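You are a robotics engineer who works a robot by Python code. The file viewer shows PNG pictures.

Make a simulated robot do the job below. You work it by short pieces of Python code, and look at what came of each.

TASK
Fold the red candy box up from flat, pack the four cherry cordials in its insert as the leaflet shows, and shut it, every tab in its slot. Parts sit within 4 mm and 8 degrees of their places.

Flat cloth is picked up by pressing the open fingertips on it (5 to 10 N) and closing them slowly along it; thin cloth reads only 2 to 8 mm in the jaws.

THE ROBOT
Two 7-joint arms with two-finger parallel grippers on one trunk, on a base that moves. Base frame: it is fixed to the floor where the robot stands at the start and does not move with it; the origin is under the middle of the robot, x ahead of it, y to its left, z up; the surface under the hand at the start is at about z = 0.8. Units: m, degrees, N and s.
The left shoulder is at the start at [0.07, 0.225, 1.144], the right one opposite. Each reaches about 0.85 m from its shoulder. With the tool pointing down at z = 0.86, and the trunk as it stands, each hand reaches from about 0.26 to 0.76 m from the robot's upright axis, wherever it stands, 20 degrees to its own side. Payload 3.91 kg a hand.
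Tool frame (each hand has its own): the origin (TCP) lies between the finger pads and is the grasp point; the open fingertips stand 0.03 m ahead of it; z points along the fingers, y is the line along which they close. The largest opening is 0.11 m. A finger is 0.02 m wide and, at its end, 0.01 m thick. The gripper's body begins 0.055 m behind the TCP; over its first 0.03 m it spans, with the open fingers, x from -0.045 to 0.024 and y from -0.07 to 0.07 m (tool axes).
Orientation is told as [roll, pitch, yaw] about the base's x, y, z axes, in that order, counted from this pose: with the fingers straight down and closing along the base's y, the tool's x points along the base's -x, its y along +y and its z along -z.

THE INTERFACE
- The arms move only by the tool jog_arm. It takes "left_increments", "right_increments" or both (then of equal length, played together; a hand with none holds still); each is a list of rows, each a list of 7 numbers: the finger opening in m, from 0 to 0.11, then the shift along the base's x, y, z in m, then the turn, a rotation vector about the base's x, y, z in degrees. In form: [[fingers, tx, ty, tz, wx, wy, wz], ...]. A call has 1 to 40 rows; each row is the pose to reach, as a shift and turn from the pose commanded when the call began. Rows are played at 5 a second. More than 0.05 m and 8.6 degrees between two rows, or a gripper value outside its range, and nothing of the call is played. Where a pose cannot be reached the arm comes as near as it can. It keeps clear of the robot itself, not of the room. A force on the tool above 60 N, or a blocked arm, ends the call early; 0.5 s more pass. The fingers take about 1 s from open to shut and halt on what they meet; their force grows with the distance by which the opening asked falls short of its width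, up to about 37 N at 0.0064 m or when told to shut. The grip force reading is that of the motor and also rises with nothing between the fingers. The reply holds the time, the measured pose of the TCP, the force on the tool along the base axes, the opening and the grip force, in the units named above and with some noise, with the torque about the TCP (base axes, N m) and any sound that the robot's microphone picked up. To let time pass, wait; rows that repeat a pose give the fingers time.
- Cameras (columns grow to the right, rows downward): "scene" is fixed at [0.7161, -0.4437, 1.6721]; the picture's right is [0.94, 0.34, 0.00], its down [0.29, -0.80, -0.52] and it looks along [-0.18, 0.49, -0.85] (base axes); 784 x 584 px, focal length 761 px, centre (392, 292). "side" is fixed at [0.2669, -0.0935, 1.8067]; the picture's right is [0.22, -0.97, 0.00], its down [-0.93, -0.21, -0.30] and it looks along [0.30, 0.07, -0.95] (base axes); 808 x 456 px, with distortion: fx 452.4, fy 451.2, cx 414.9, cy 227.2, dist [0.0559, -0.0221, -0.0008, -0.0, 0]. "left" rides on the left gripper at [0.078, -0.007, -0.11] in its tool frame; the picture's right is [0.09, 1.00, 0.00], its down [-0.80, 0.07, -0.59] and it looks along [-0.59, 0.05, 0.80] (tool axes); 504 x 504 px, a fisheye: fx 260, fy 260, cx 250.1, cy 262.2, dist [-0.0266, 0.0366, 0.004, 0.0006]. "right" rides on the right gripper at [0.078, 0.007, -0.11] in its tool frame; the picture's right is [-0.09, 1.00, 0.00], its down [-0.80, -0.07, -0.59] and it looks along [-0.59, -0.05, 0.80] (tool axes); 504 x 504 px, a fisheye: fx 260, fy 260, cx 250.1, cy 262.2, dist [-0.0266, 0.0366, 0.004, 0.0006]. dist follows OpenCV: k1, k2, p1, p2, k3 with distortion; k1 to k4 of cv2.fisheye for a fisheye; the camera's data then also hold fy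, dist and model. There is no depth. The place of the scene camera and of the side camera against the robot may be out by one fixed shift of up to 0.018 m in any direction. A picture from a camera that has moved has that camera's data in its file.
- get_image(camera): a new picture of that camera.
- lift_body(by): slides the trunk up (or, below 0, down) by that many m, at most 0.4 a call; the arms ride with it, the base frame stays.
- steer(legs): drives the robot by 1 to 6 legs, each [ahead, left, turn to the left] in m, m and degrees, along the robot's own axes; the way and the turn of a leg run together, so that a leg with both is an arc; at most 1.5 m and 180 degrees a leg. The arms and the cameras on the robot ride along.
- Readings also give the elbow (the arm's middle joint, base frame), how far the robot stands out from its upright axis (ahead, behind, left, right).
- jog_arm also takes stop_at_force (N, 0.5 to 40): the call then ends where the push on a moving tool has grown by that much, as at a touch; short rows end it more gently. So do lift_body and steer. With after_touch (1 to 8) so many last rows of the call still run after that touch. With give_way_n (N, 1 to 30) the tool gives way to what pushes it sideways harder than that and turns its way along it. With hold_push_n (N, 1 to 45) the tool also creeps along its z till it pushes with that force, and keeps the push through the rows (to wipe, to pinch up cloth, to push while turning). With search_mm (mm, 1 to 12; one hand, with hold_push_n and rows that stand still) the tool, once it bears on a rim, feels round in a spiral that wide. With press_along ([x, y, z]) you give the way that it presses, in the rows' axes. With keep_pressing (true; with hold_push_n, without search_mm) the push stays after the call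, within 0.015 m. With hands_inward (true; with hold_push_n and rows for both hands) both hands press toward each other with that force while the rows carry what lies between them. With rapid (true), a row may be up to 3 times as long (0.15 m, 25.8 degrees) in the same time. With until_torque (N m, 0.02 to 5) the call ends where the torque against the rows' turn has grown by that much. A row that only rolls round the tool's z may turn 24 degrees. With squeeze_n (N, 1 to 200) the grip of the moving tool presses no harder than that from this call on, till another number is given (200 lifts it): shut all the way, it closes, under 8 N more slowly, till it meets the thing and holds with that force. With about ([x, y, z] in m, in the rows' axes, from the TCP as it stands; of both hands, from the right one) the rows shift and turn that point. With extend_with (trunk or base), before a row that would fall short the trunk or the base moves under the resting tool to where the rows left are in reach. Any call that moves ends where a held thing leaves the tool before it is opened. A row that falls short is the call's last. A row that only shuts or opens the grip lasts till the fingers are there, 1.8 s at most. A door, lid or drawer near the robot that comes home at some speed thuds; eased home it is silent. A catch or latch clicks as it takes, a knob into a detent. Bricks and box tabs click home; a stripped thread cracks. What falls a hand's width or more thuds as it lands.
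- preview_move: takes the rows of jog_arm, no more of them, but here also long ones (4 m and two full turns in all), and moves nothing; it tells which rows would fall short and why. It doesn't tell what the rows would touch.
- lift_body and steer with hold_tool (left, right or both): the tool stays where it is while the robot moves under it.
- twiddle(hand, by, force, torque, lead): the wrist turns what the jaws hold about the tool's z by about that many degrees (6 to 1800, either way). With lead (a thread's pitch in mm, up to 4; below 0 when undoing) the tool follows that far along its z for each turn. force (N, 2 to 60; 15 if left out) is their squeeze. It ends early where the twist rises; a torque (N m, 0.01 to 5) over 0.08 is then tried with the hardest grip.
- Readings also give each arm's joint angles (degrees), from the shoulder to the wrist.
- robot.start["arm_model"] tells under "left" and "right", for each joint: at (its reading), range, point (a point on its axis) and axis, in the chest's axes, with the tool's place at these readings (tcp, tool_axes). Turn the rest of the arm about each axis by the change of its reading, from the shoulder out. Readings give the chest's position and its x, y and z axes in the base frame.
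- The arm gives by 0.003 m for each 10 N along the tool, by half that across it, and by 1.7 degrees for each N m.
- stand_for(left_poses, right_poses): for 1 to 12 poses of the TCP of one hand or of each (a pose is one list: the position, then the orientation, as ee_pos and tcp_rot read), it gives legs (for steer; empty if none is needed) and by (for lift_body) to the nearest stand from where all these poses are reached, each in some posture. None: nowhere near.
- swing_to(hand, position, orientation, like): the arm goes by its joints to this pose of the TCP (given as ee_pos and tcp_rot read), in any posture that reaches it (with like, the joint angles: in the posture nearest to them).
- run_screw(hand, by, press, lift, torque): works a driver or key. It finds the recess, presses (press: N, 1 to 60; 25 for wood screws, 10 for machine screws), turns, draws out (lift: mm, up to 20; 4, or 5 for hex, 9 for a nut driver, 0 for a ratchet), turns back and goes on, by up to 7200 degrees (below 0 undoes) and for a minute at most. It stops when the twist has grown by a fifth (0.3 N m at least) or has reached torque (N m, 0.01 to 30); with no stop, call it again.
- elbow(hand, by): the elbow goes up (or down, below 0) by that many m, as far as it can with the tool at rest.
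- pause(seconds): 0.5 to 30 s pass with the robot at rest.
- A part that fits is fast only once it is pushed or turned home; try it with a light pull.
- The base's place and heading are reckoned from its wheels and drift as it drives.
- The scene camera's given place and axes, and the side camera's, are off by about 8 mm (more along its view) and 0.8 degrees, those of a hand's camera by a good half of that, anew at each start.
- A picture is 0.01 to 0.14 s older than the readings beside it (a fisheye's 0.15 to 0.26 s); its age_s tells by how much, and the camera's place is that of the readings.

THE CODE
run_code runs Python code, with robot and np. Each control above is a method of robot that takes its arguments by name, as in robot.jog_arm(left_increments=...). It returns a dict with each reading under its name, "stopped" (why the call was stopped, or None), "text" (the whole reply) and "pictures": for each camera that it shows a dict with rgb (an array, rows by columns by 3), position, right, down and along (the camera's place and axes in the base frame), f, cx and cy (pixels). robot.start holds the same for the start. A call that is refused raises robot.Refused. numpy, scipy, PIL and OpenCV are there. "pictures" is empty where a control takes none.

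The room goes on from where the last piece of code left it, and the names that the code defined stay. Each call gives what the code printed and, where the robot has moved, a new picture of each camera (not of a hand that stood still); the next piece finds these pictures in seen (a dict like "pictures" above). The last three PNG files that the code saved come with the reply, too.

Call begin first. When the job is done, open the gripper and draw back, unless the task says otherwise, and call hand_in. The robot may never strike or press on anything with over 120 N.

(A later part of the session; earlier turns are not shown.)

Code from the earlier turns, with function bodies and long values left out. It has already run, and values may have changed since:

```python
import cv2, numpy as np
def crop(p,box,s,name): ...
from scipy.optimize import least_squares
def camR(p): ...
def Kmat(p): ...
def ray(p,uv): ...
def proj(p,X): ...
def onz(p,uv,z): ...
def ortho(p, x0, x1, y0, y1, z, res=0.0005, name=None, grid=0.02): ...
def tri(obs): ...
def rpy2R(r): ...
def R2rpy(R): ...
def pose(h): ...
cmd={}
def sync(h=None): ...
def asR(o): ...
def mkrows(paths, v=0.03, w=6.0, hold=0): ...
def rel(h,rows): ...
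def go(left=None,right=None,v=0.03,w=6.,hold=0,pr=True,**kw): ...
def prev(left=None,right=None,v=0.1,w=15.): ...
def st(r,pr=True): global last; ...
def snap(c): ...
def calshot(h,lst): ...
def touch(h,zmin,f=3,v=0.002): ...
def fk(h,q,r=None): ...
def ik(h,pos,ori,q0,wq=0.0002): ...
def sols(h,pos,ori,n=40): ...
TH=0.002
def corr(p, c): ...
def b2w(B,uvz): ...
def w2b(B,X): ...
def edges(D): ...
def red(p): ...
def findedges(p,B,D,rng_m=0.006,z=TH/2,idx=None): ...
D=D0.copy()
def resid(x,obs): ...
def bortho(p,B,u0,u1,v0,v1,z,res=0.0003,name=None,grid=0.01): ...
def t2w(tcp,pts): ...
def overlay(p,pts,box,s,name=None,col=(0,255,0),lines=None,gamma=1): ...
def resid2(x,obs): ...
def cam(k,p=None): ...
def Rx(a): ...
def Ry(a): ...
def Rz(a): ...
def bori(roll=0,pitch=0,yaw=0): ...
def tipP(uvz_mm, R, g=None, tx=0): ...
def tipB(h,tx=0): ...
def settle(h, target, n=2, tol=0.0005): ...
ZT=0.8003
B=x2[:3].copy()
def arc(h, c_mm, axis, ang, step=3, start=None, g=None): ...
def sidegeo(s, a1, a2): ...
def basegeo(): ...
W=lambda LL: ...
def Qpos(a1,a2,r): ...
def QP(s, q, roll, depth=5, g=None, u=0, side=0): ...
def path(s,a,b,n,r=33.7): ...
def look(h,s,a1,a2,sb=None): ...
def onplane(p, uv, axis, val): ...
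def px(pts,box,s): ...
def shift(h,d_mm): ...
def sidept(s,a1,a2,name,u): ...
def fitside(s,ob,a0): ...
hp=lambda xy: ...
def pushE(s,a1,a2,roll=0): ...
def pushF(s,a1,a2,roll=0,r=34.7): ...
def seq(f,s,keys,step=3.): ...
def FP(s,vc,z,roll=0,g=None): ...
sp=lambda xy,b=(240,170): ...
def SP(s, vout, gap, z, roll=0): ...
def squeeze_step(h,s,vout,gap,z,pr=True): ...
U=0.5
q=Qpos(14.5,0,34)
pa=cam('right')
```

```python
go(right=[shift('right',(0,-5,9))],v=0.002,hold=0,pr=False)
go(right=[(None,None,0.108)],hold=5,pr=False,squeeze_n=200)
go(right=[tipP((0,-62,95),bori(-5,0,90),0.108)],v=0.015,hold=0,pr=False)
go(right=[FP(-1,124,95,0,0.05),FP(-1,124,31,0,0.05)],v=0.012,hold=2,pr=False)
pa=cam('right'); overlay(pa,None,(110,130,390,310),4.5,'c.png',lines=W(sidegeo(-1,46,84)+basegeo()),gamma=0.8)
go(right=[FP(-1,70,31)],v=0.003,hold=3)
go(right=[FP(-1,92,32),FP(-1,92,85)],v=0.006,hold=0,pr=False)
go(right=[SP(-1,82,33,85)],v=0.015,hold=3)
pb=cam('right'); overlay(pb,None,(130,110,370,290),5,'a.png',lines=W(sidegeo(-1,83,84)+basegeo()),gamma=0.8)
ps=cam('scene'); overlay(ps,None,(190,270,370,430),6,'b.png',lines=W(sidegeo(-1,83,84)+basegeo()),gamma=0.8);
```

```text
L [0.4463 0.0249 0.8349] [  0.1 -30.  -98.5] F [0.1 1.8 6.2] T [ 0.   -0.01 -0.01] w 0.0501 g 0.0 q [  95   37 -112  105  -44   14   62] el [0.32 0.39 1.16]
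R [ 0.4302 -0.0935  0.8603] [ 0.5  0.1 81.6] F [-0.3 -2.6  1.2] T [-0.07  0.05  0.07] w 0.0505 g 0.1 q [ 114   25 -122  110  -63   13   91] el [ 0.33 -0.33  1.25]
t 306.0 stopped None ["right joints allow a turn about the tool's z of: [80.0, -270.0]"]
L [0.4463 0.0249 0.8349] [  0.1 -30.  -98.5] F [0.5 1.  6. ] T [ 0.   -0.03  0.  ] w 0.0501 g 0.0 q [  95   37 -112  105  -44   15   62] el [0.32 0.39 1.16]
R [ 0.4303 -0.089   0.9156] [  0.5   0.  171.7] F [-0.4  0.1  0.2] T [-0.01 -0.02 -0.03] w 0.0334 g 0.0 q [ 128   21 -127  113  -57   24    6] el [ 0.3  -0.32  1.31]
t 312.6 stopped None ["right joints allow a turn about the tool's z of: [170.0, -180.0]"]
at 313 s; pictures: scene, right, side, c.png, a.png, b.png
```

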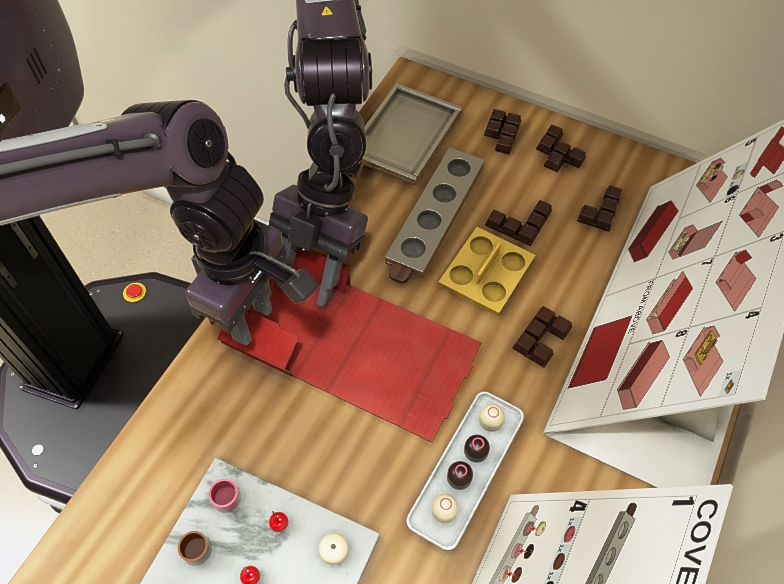

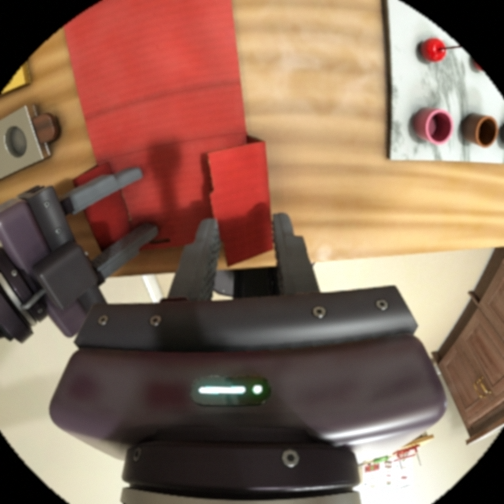

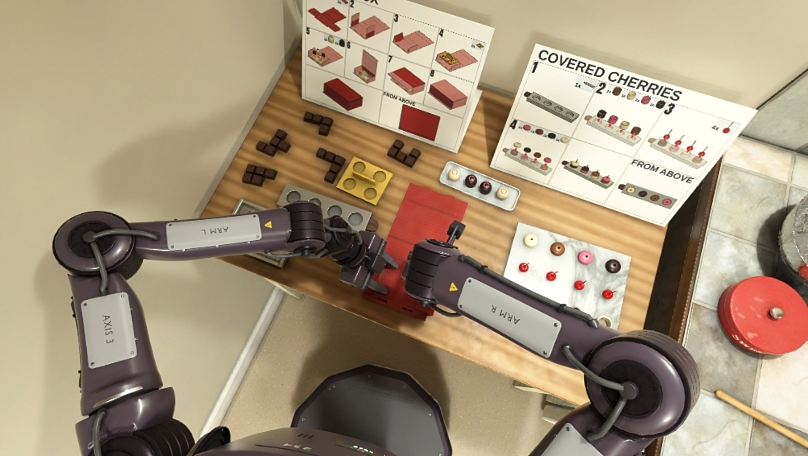

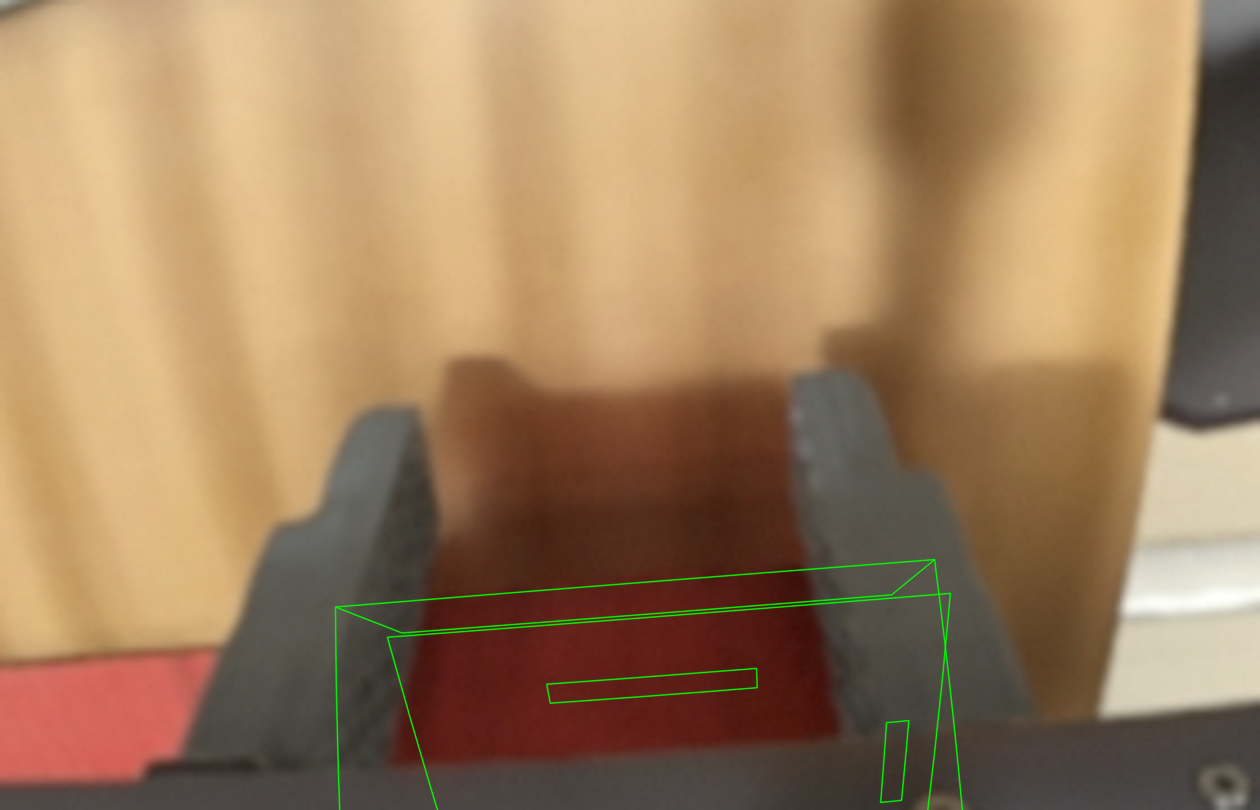

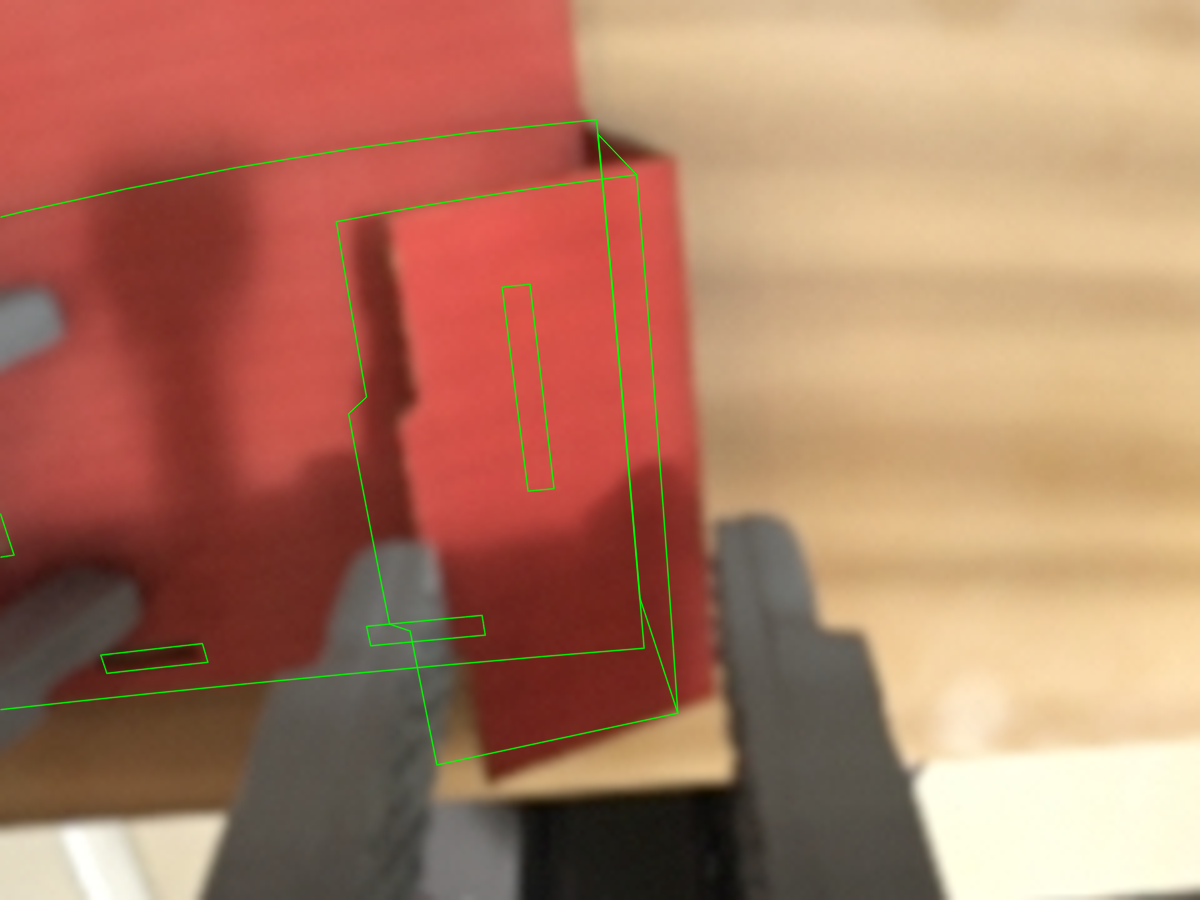

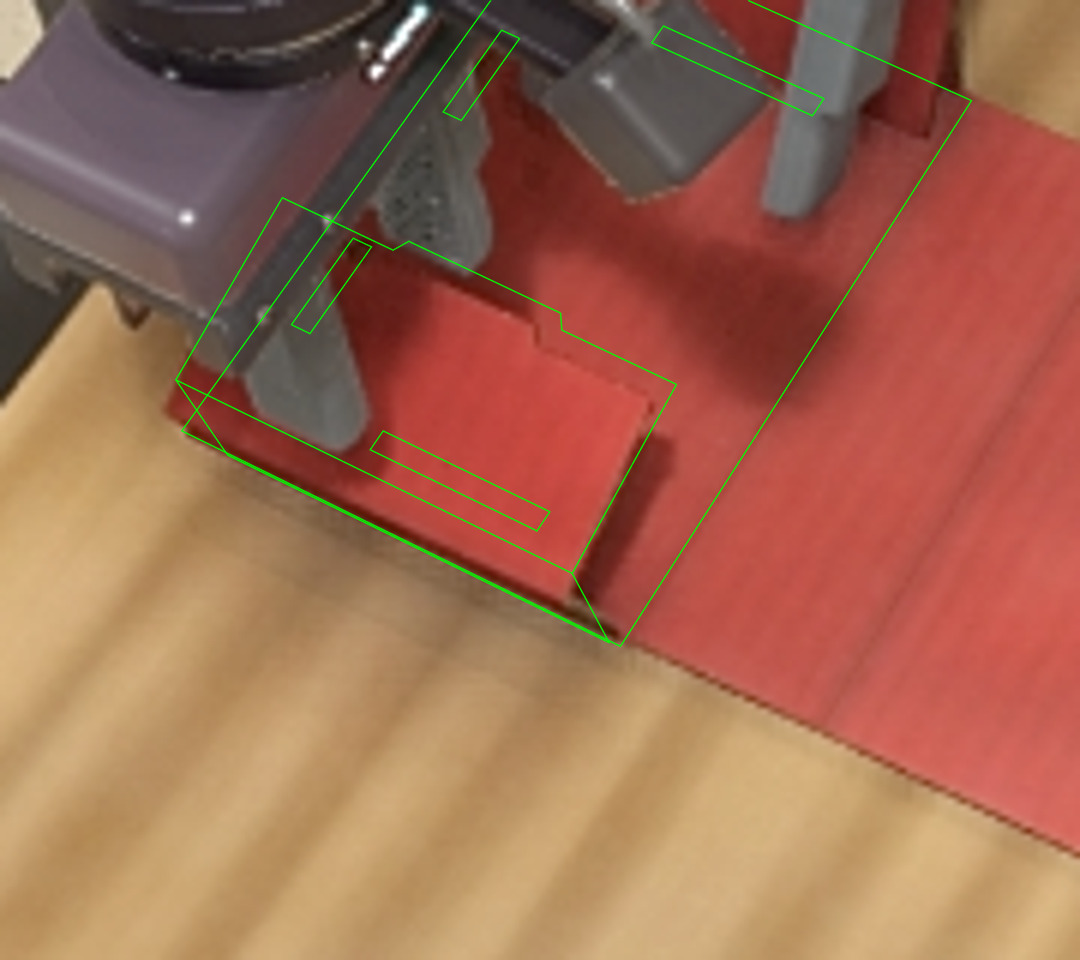

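```python
def refit(views_,B0,idx):
    Bc=B0.copy(); pts,nr=edges(D)
    for rm in (0.006,0.003):
        ob=[findedges(p,Bc,D,rm,idx=idx) for p in views_]
        def f(b): return np.concatenate([((w2b(b,onz(p,np.array([u for i,u in o]),ZT+TH/2))[:,:2]-pts[[i for i,u in o]])*nr[[i for i,u in o]]).sum(1)*1000 for p,o in zip(views_,ob) if o])
        s=least_squares(f,Bc,loss='soft_l1',f_scale=0.5,x_scale=[.001,.001,.1]); Bc=s.x
    print('refit',[len(o) for o in ob],np.sqrt(np.mean(s.fun**2)).round(2),Bc); return Bc
pts_,nr_=edges(D); IDX=set(i for i,a in enumerate(pts_) if abs(a[1])<0.0745)
B=refit([ps,cam('side')],B,IDX); U=0.; off=np.array([0.,0.])
go(right=[SP(-1,91,35,85),SP(-1,91,35,62)],v=0.01,hold=1,pr=False)
go(right=[SP(-1,90,35,50),SP(-1,86,35,40),SP(-1,81,35,30),SP(-1,79.5,35,26)],v=0.002,hold=2)
pb=cam('right'); overlay(pb,None,(130,110,370,290),5,'a.png',lines=W(sidegeo(-1,95,117)+basegeo()),gamma=0.8)
ps=cam('scene'); overlay(ps,None,(190,270,370,430),6,'b.png',lines=W(sidegeo(-1,95,117)+basegeo()),gamma=0.8);
```

```text
refit [52, 36] 0.23 [ 0.4389 -0.0208 -7.678 ]
L [0.4457 0.0249 0.835 ] [  0.  -30.1 -98.5] F [0.2 0.8 5.6] T [-0.03 -0.06  0.04] w 0.0501 g 0.1 q [  95   37 -112  105  -44   15   62] el [0.32 0.39 1.16]
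R [ 0.4308 -0.0825  0.8577] [  0.4  -0.1 172.1] F [-1.3  0.7  2.1] T [ 0.06 -0.01  0.  ] w 0.0354 g 0.1 q [ 118   20 -128  110  -56   16    4] el [ 0.33 -0.31  1.27]
t 318.8 stopped None ["right joints allow a turn about the tool's z of: [170.0, -180.0]"]
at 319 s; pictures: scene, right, side, a.png, b.png
```

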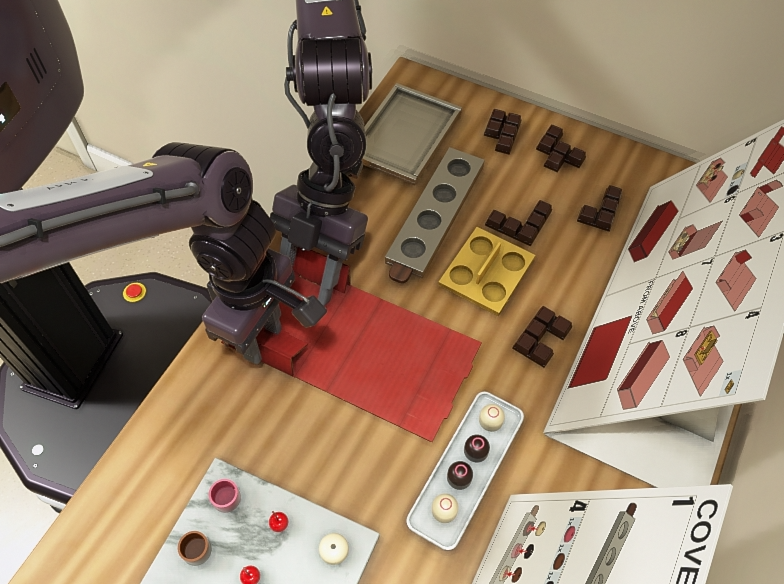

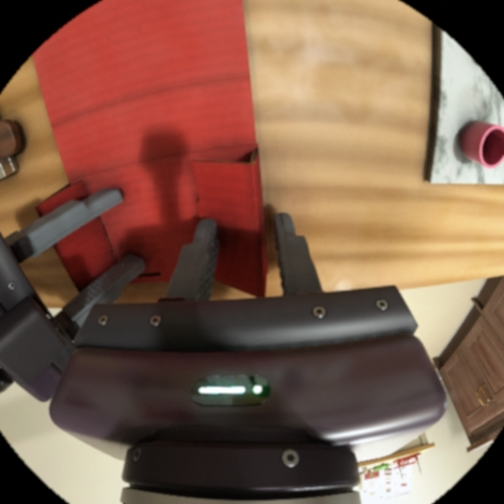

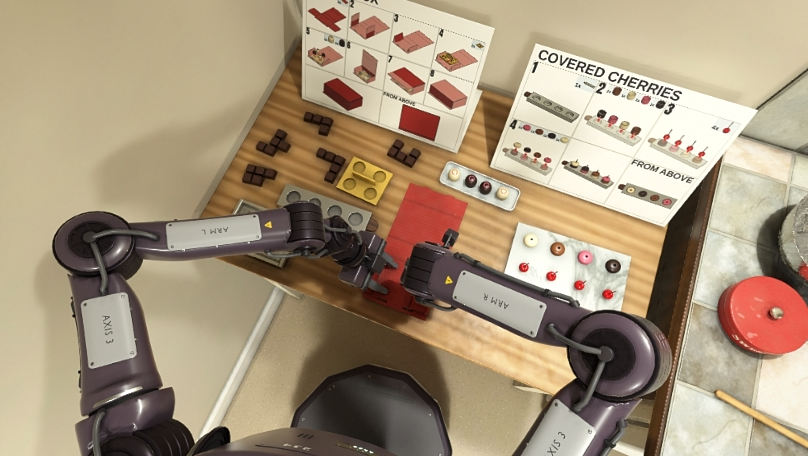

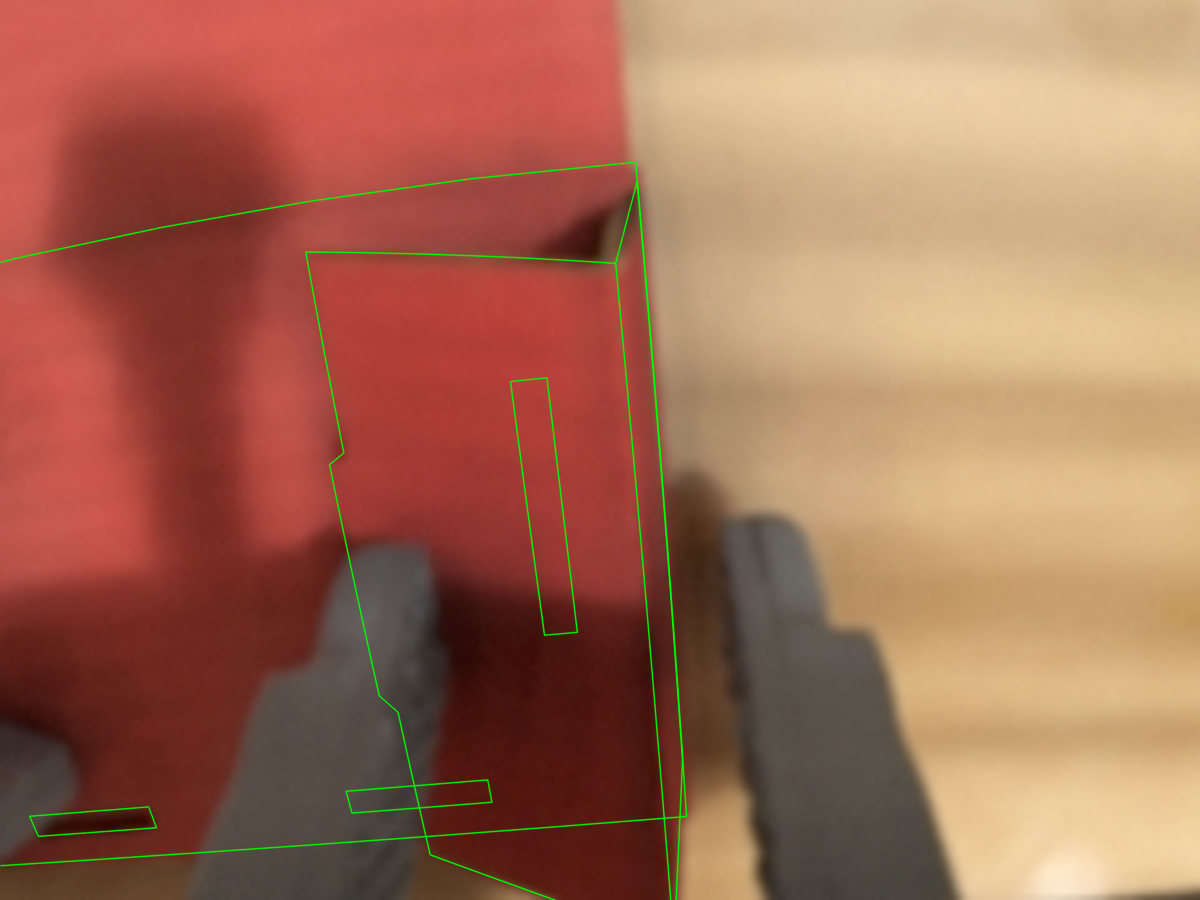

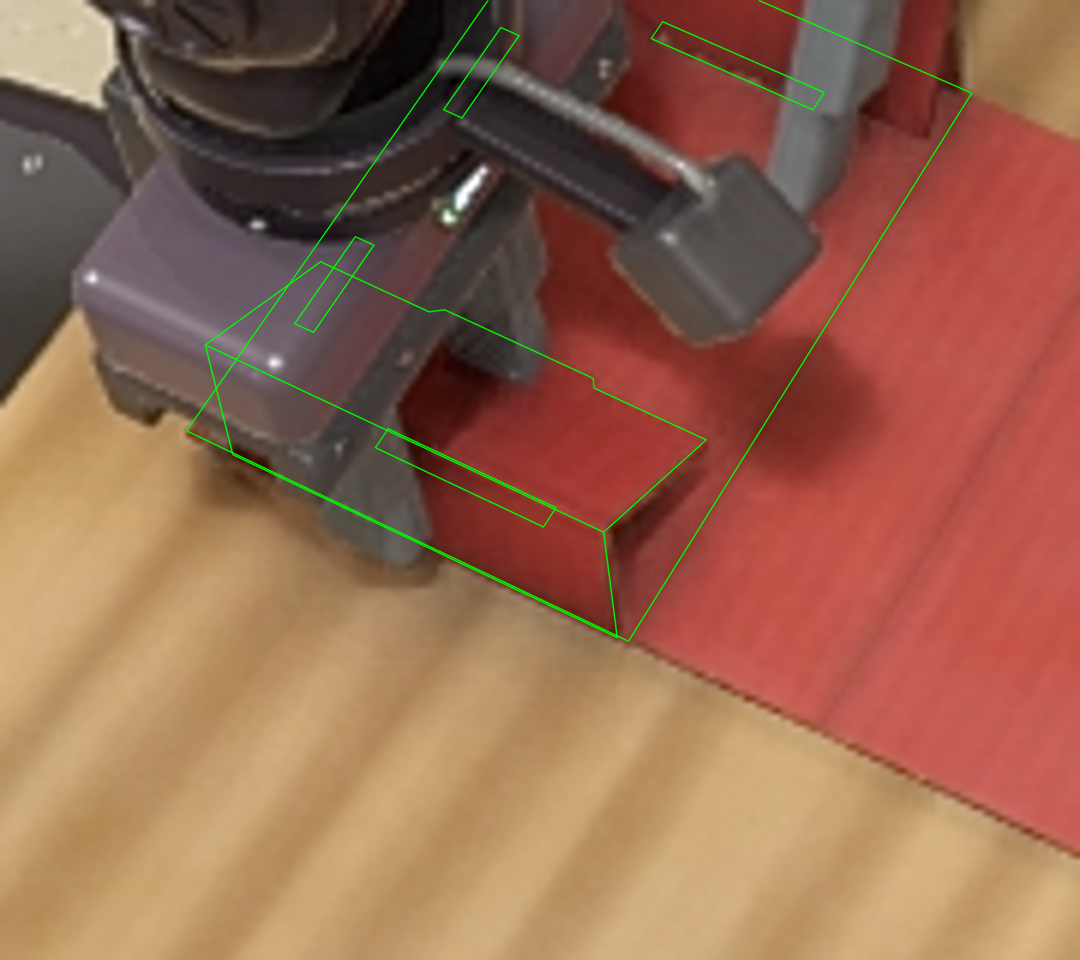

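```python
squeeze_step('right',-1,79.5,29,19,pr=False)
squeeze_step('right',-1,80,24.5,14,pr=False)
squeeze_step('right',-1,80.5,20.5,11)
pb=cam('right'); overlay(pb,None,(130,110,370,290),5,'a.png',lines=W(sidegeo(-1,83,156)+basegeo()),gamma=0.8)
ps=cam('scene'); overlay(ps,None,(190,270,370,430),6,'b.png',lines=W(sidegeo(-1,83,156)+basegeo()),gamma=0.8);
```

```text
L [0.4457 0.0248 0.835 ] [  0.  -30.1 -98.5] F [0.1 1.2 6. ] T [-0.02  0.   -0.02] w 0.0501 g 0.1 q [  95   37 -112  105  -44   15   62] el [0.32 0.39 1.16]
R [ 0.4291 -0.0915  0.8404] [  0.4   0.  172.2] F [0.  0.8 1.3] T [ 0.04 -0.05 -0.02] w 0.0198 g 1.6 q [ 116   20 -129  110  -55   13    3] el [ 0.33 -0.32  1.26]
t 331.5 stopped None ["right joints allow a turn about the tool's z of: [180.0, -180.0]"]
at 332 s; pictures: scene, right, side, a.png, b.png
```

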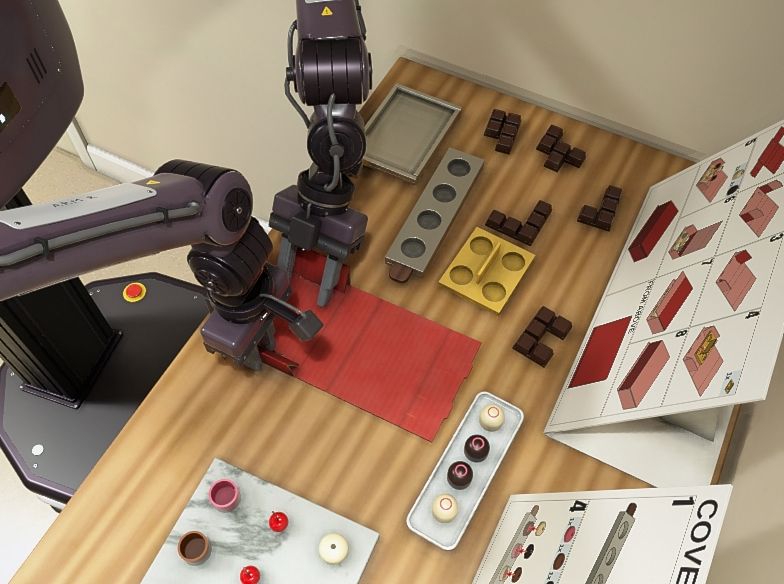

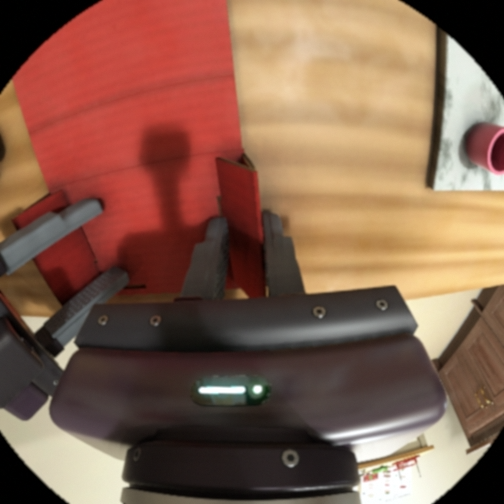

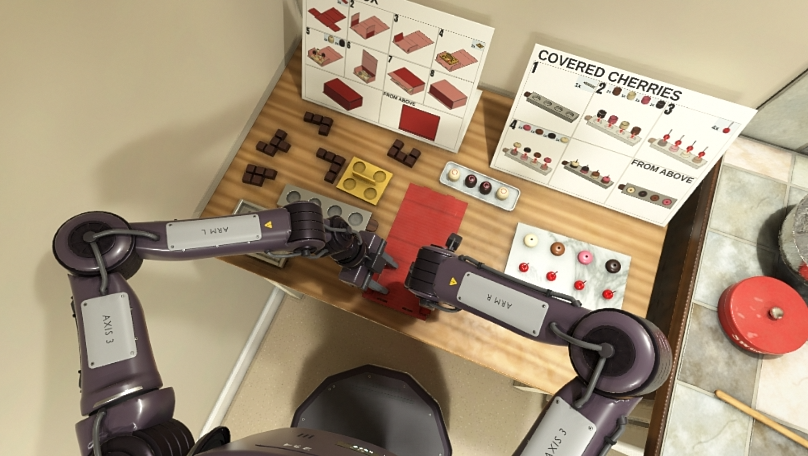

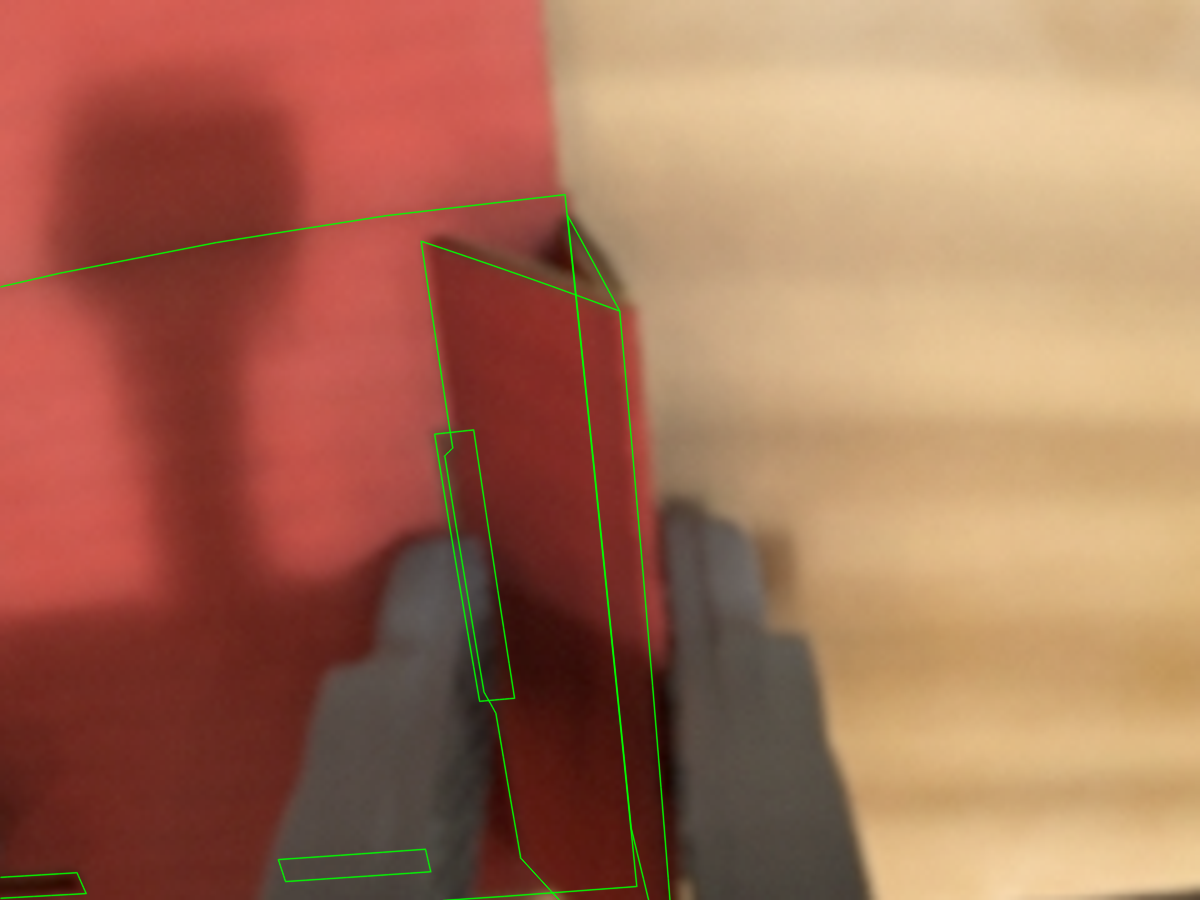

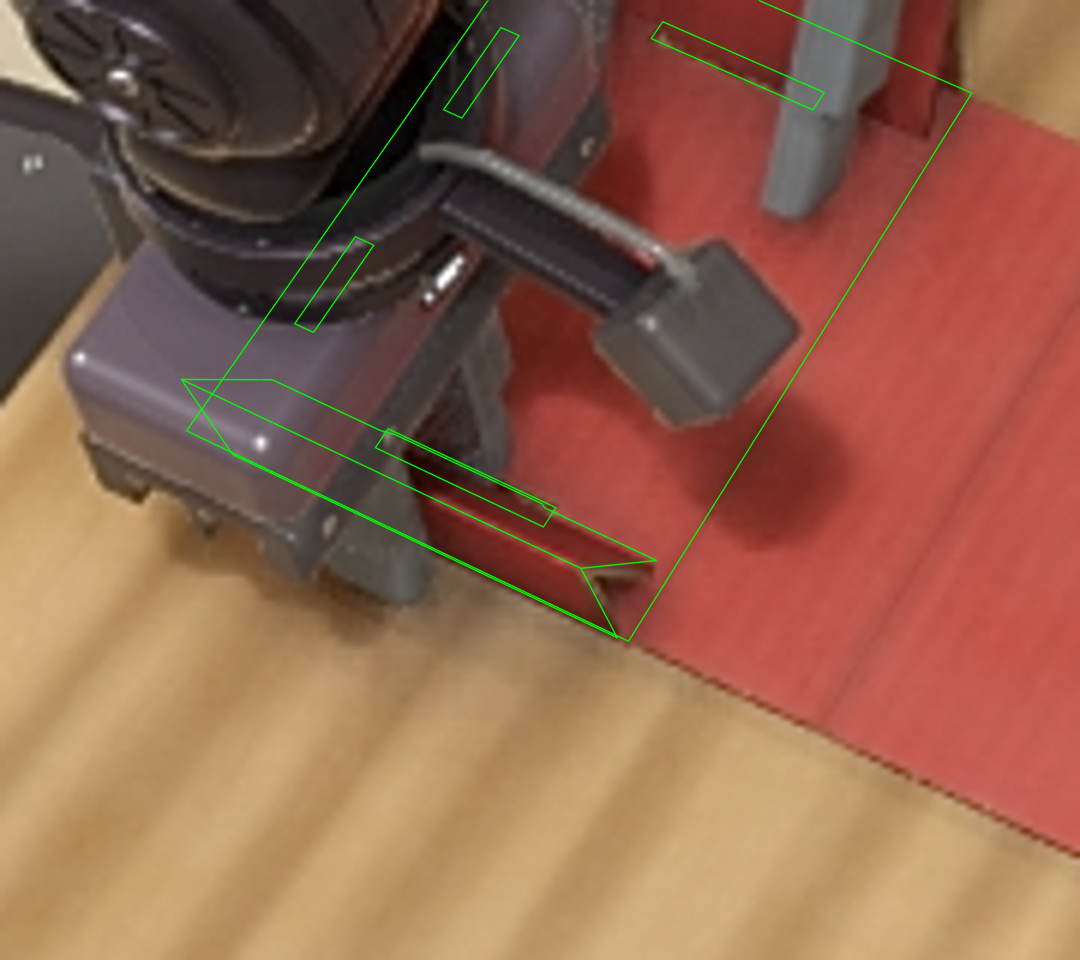

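```python
r=go(right=[(None,None,0.016)],hold=5,squeeze_n=10)
if 'click' not in r['text']:
    r=go(right=[shift('right',(0,2,0))],v=0.0005,hold=2)
pb=cam('right'); overlay(pb,None,(130,110,370,290),5,'a.png',gamma=0.8)
ps=cam('scene'); overlay(ps,None,(220,310,330,400),10,'b.png',gamma=0.8);
```

```text
L [0.4457 0.0246 0.835 ] [  0.  -30.2 -98.5] F [0.1 0.2 5.7] T [-0.01  0.    0.03] w 0.0502 g 0.1 q [  95   37 -112  105  -44   15   62] el [0.32 0.39 1.16]
R [ 0.4298 -0.0908  0.8409] [ -0.1  -0.3 172.3] F [-0.1  1.6  1.1] T [ 0.22 -0.04  0.  ] w 0.0169 g 7.5 q [ 116   21 -129  110  -55   13    3] el [ 0.33 -0.32  1.26]
t 332.9 stopped None ["right joints allow a turn about the tool's z of: [180.0, -180.0]", 'heard: click']
at 333 s; pictures: scene, side, a.png, b.png
```

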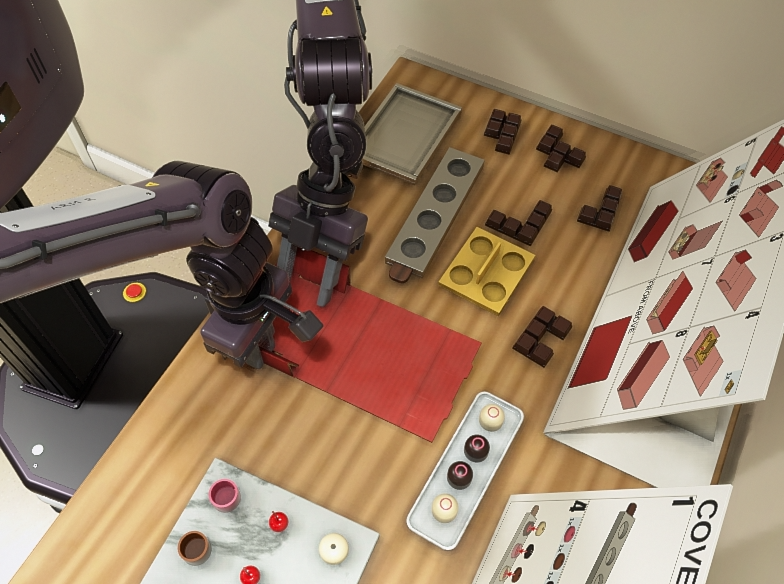

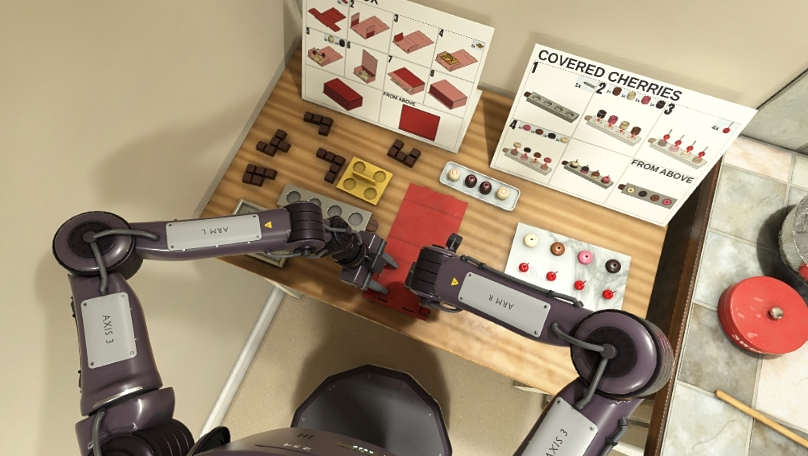

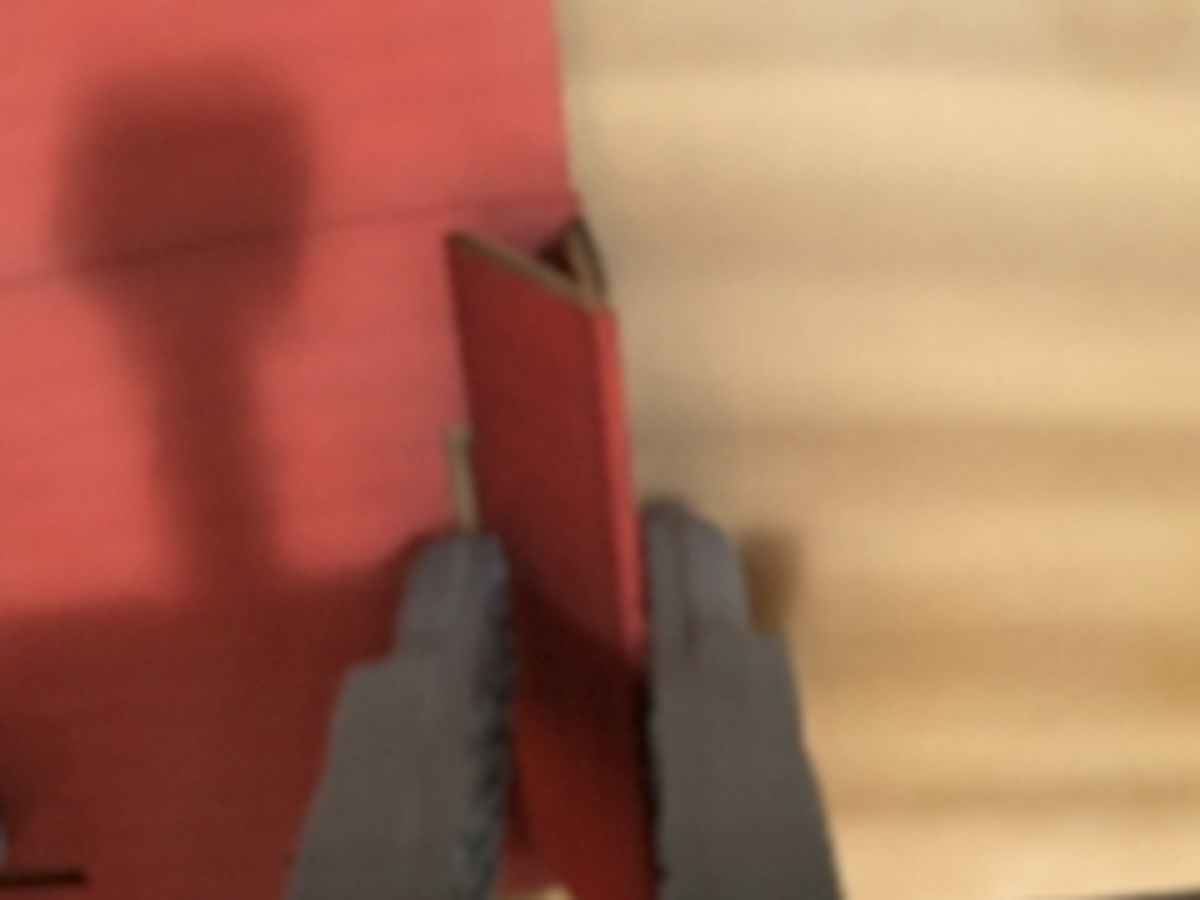

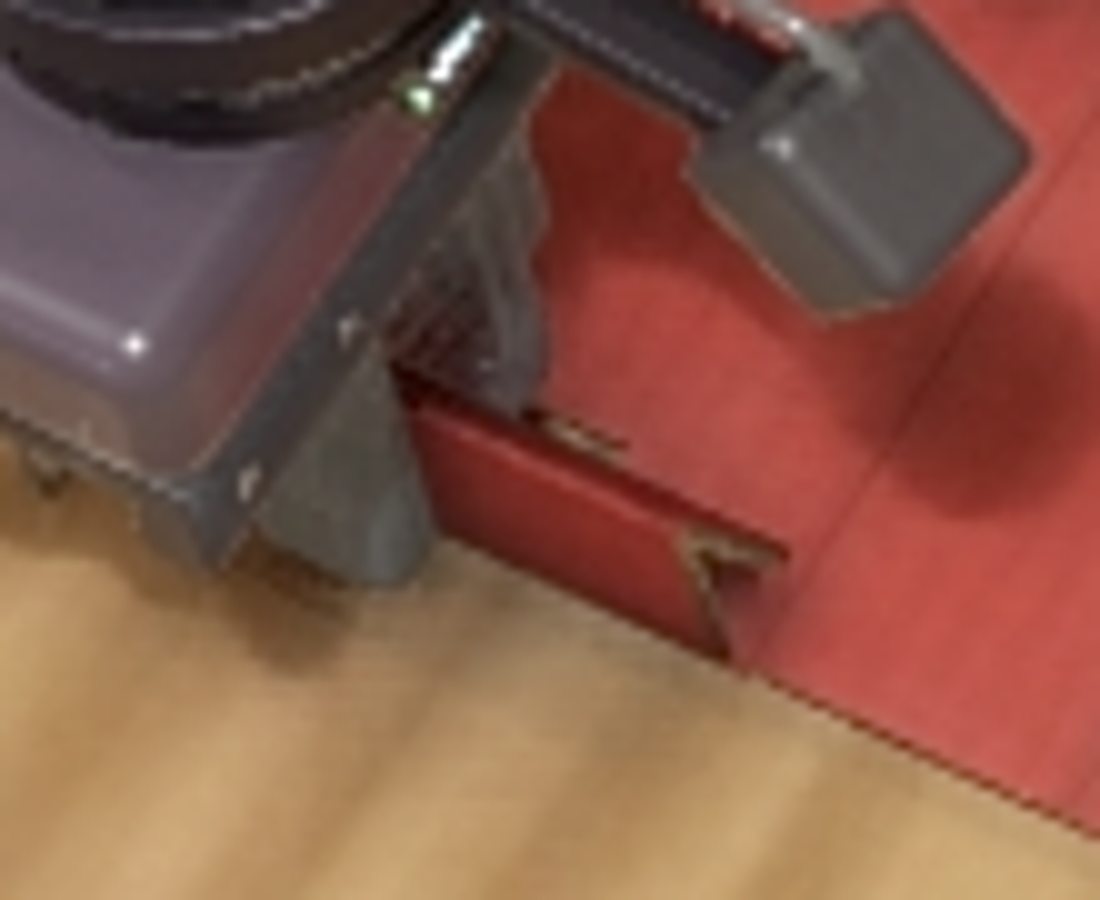

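```python
go(right=[(None,None,0.04)],hold=4,squeeze_n=200)
go(right=[shift('right',(0,0,65))],v=0.01,hold=0,pr=False)
go(left=[shift('left',(0,0,20)),shift('left',(0,0,70))],v=0.008,hold=0,pr=False)
go(left=[tipP((0,130,150),bori(0,0,-90),0.05)],right=[tipP((0,-70,90),bori(0,0,90),0.106)],hold=3)
sync()
ps=cam('scene'); B=refit([ps,cam('side')],B,IDX); pr_=cam('right')
overlay(pr_,None,(110,130,390,310),4.5,'c.png',lines=W(sidegeo(1,89,159)+sidegeo(-1,89,159)+basegeo()),gamma=0.8)
t=tipP((0,-70,33),bori(0,0,90),0.106)
prev(right=[t]+arc('right',(49.5,0,1.5),(0,1,0),54,6,start=t[:2]))
```

```text
L [0.4457 0.0246 0.835 ] [  0.  -30.1 -98.5] F [-0.1  0.4  5.8] T [-0.03  0.01  0.05] w 0.0502 g 0.1 q [  95   37 -112  105  -44   14   62] el [0.32 0.39 1.16]
R [ 0.4292 -0.0917  0.8405] [  0.4   0.  172.4] F [-0.   0.6  0.3] T [-0.02 -0.01 -0.03] w 0.0399 g 0.0 q [ 116   21 -129  110  -55   13    3] el [ 0.34 -0.31  1.26]
t 334.7 stopped None ["right joints allow a turn about the tool's z of: [180.0, -180.0]"]
L [0.4557 0.1093 0.9798] [  0.1  -0.2 -97.7] F [ 0.2 -0.2 -0. ] T [0.   0.01 0.  ] w 0.0502 g 0.0 q [ 127   28 -118  107  -72   28   68] el [0.29 0.35 1.31]
R [ 0.4312 -0.0919  0.9198] [ 0.4  0.  82.4] F [-0.2  0.4  0.1] T [-0.01  0.01  0.03] w 0.106 g 0.0 q [ 117   28 -114  111  -71   18   89] el [ 0.32 -0.35  1.26]
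t 342.4 stopped None ["left joints allow a turn about the tool's z of: [250.0, -100.0]", "right joints allow a turn about the tool's z of: [80.0, -270.0]"]
refit [55, 44] 0.27 [ 0.4386 -0.0207 -7.7415]
right hand would fall short: row 8, 9, 10 (row 8: joint 3, 5 at its end (1 is at the shoulder); short by 0.005 m and 3.0 degrees; the last pose is in reach with the trunk moved by 0.15 m; with extend_with the robot looks for a place from which the rows are in reach)
at 342 s; pictures: scene, right, left, side, c.png
```

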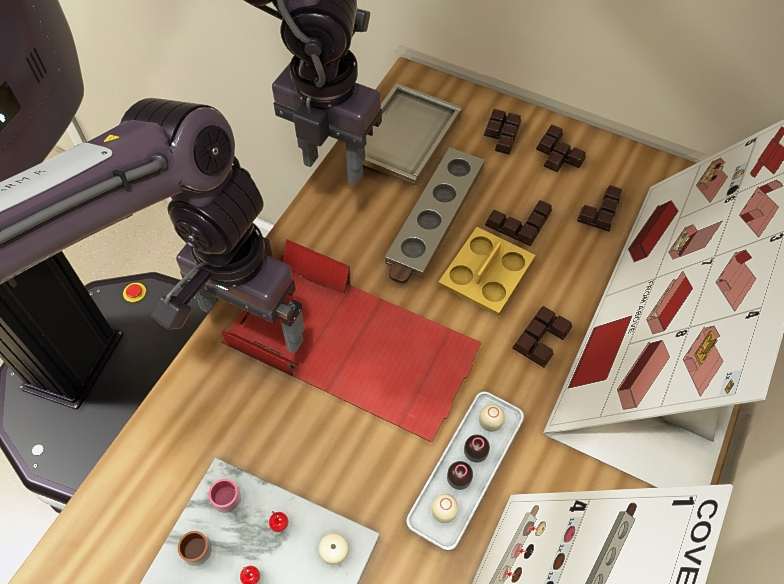

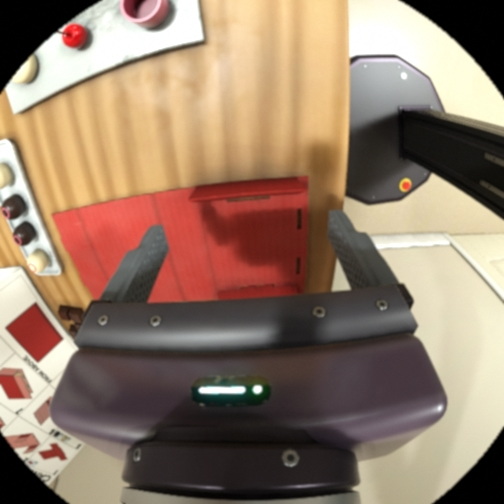

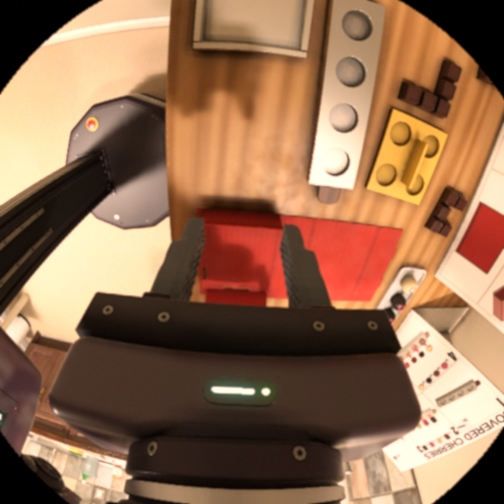

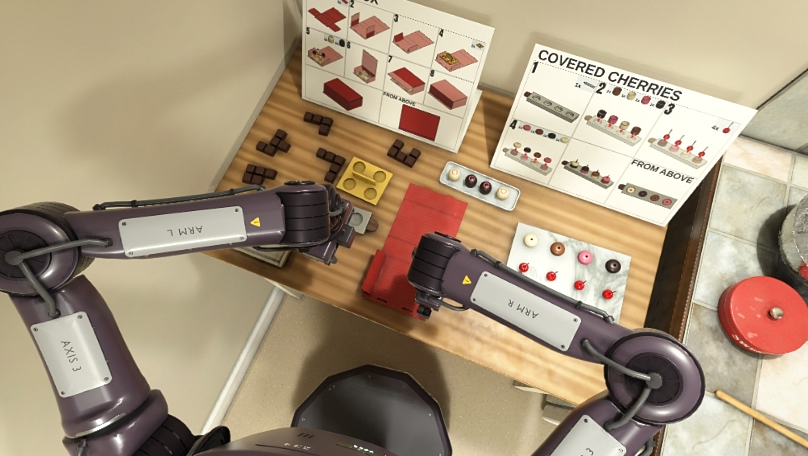

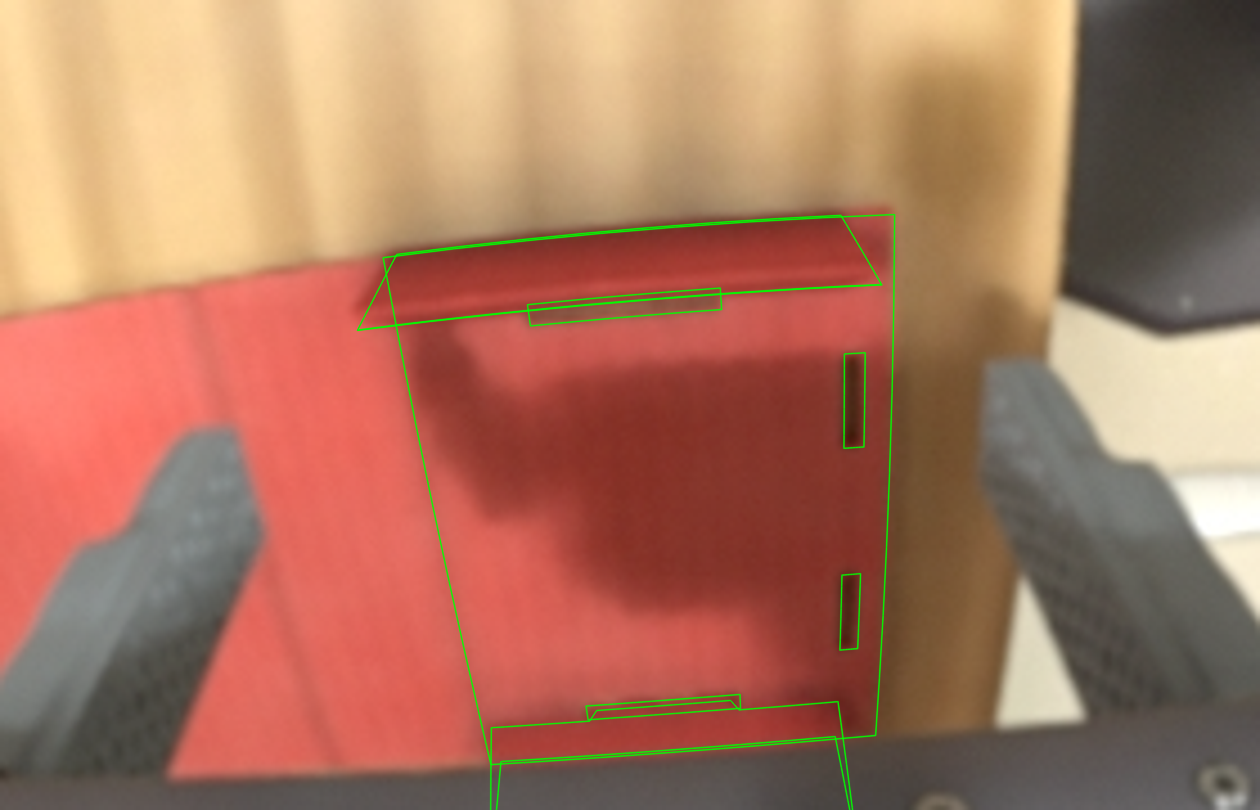

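```python
for ro in (20,35,45):
    t=QP(-1,np.array([74,37.]),-ro,5,0.106)
    print(ro); prev(right=[t]+arc('right',(49.5,0,1.5),(0,1,0),60,6,start=t[:2]))
```

```text
20
right hand would fall short: row 12 (row 12: joint 3 at its end (1 is at the shoulder); short by 0.009 m and 7.0 degrees; another posture of the arm reaches the last pose; with extend_with the robot looks for a place from which the rows are in reach)
35
every row is in reach
45
every row is in reach
at 342 s; pictures: scene, side
```

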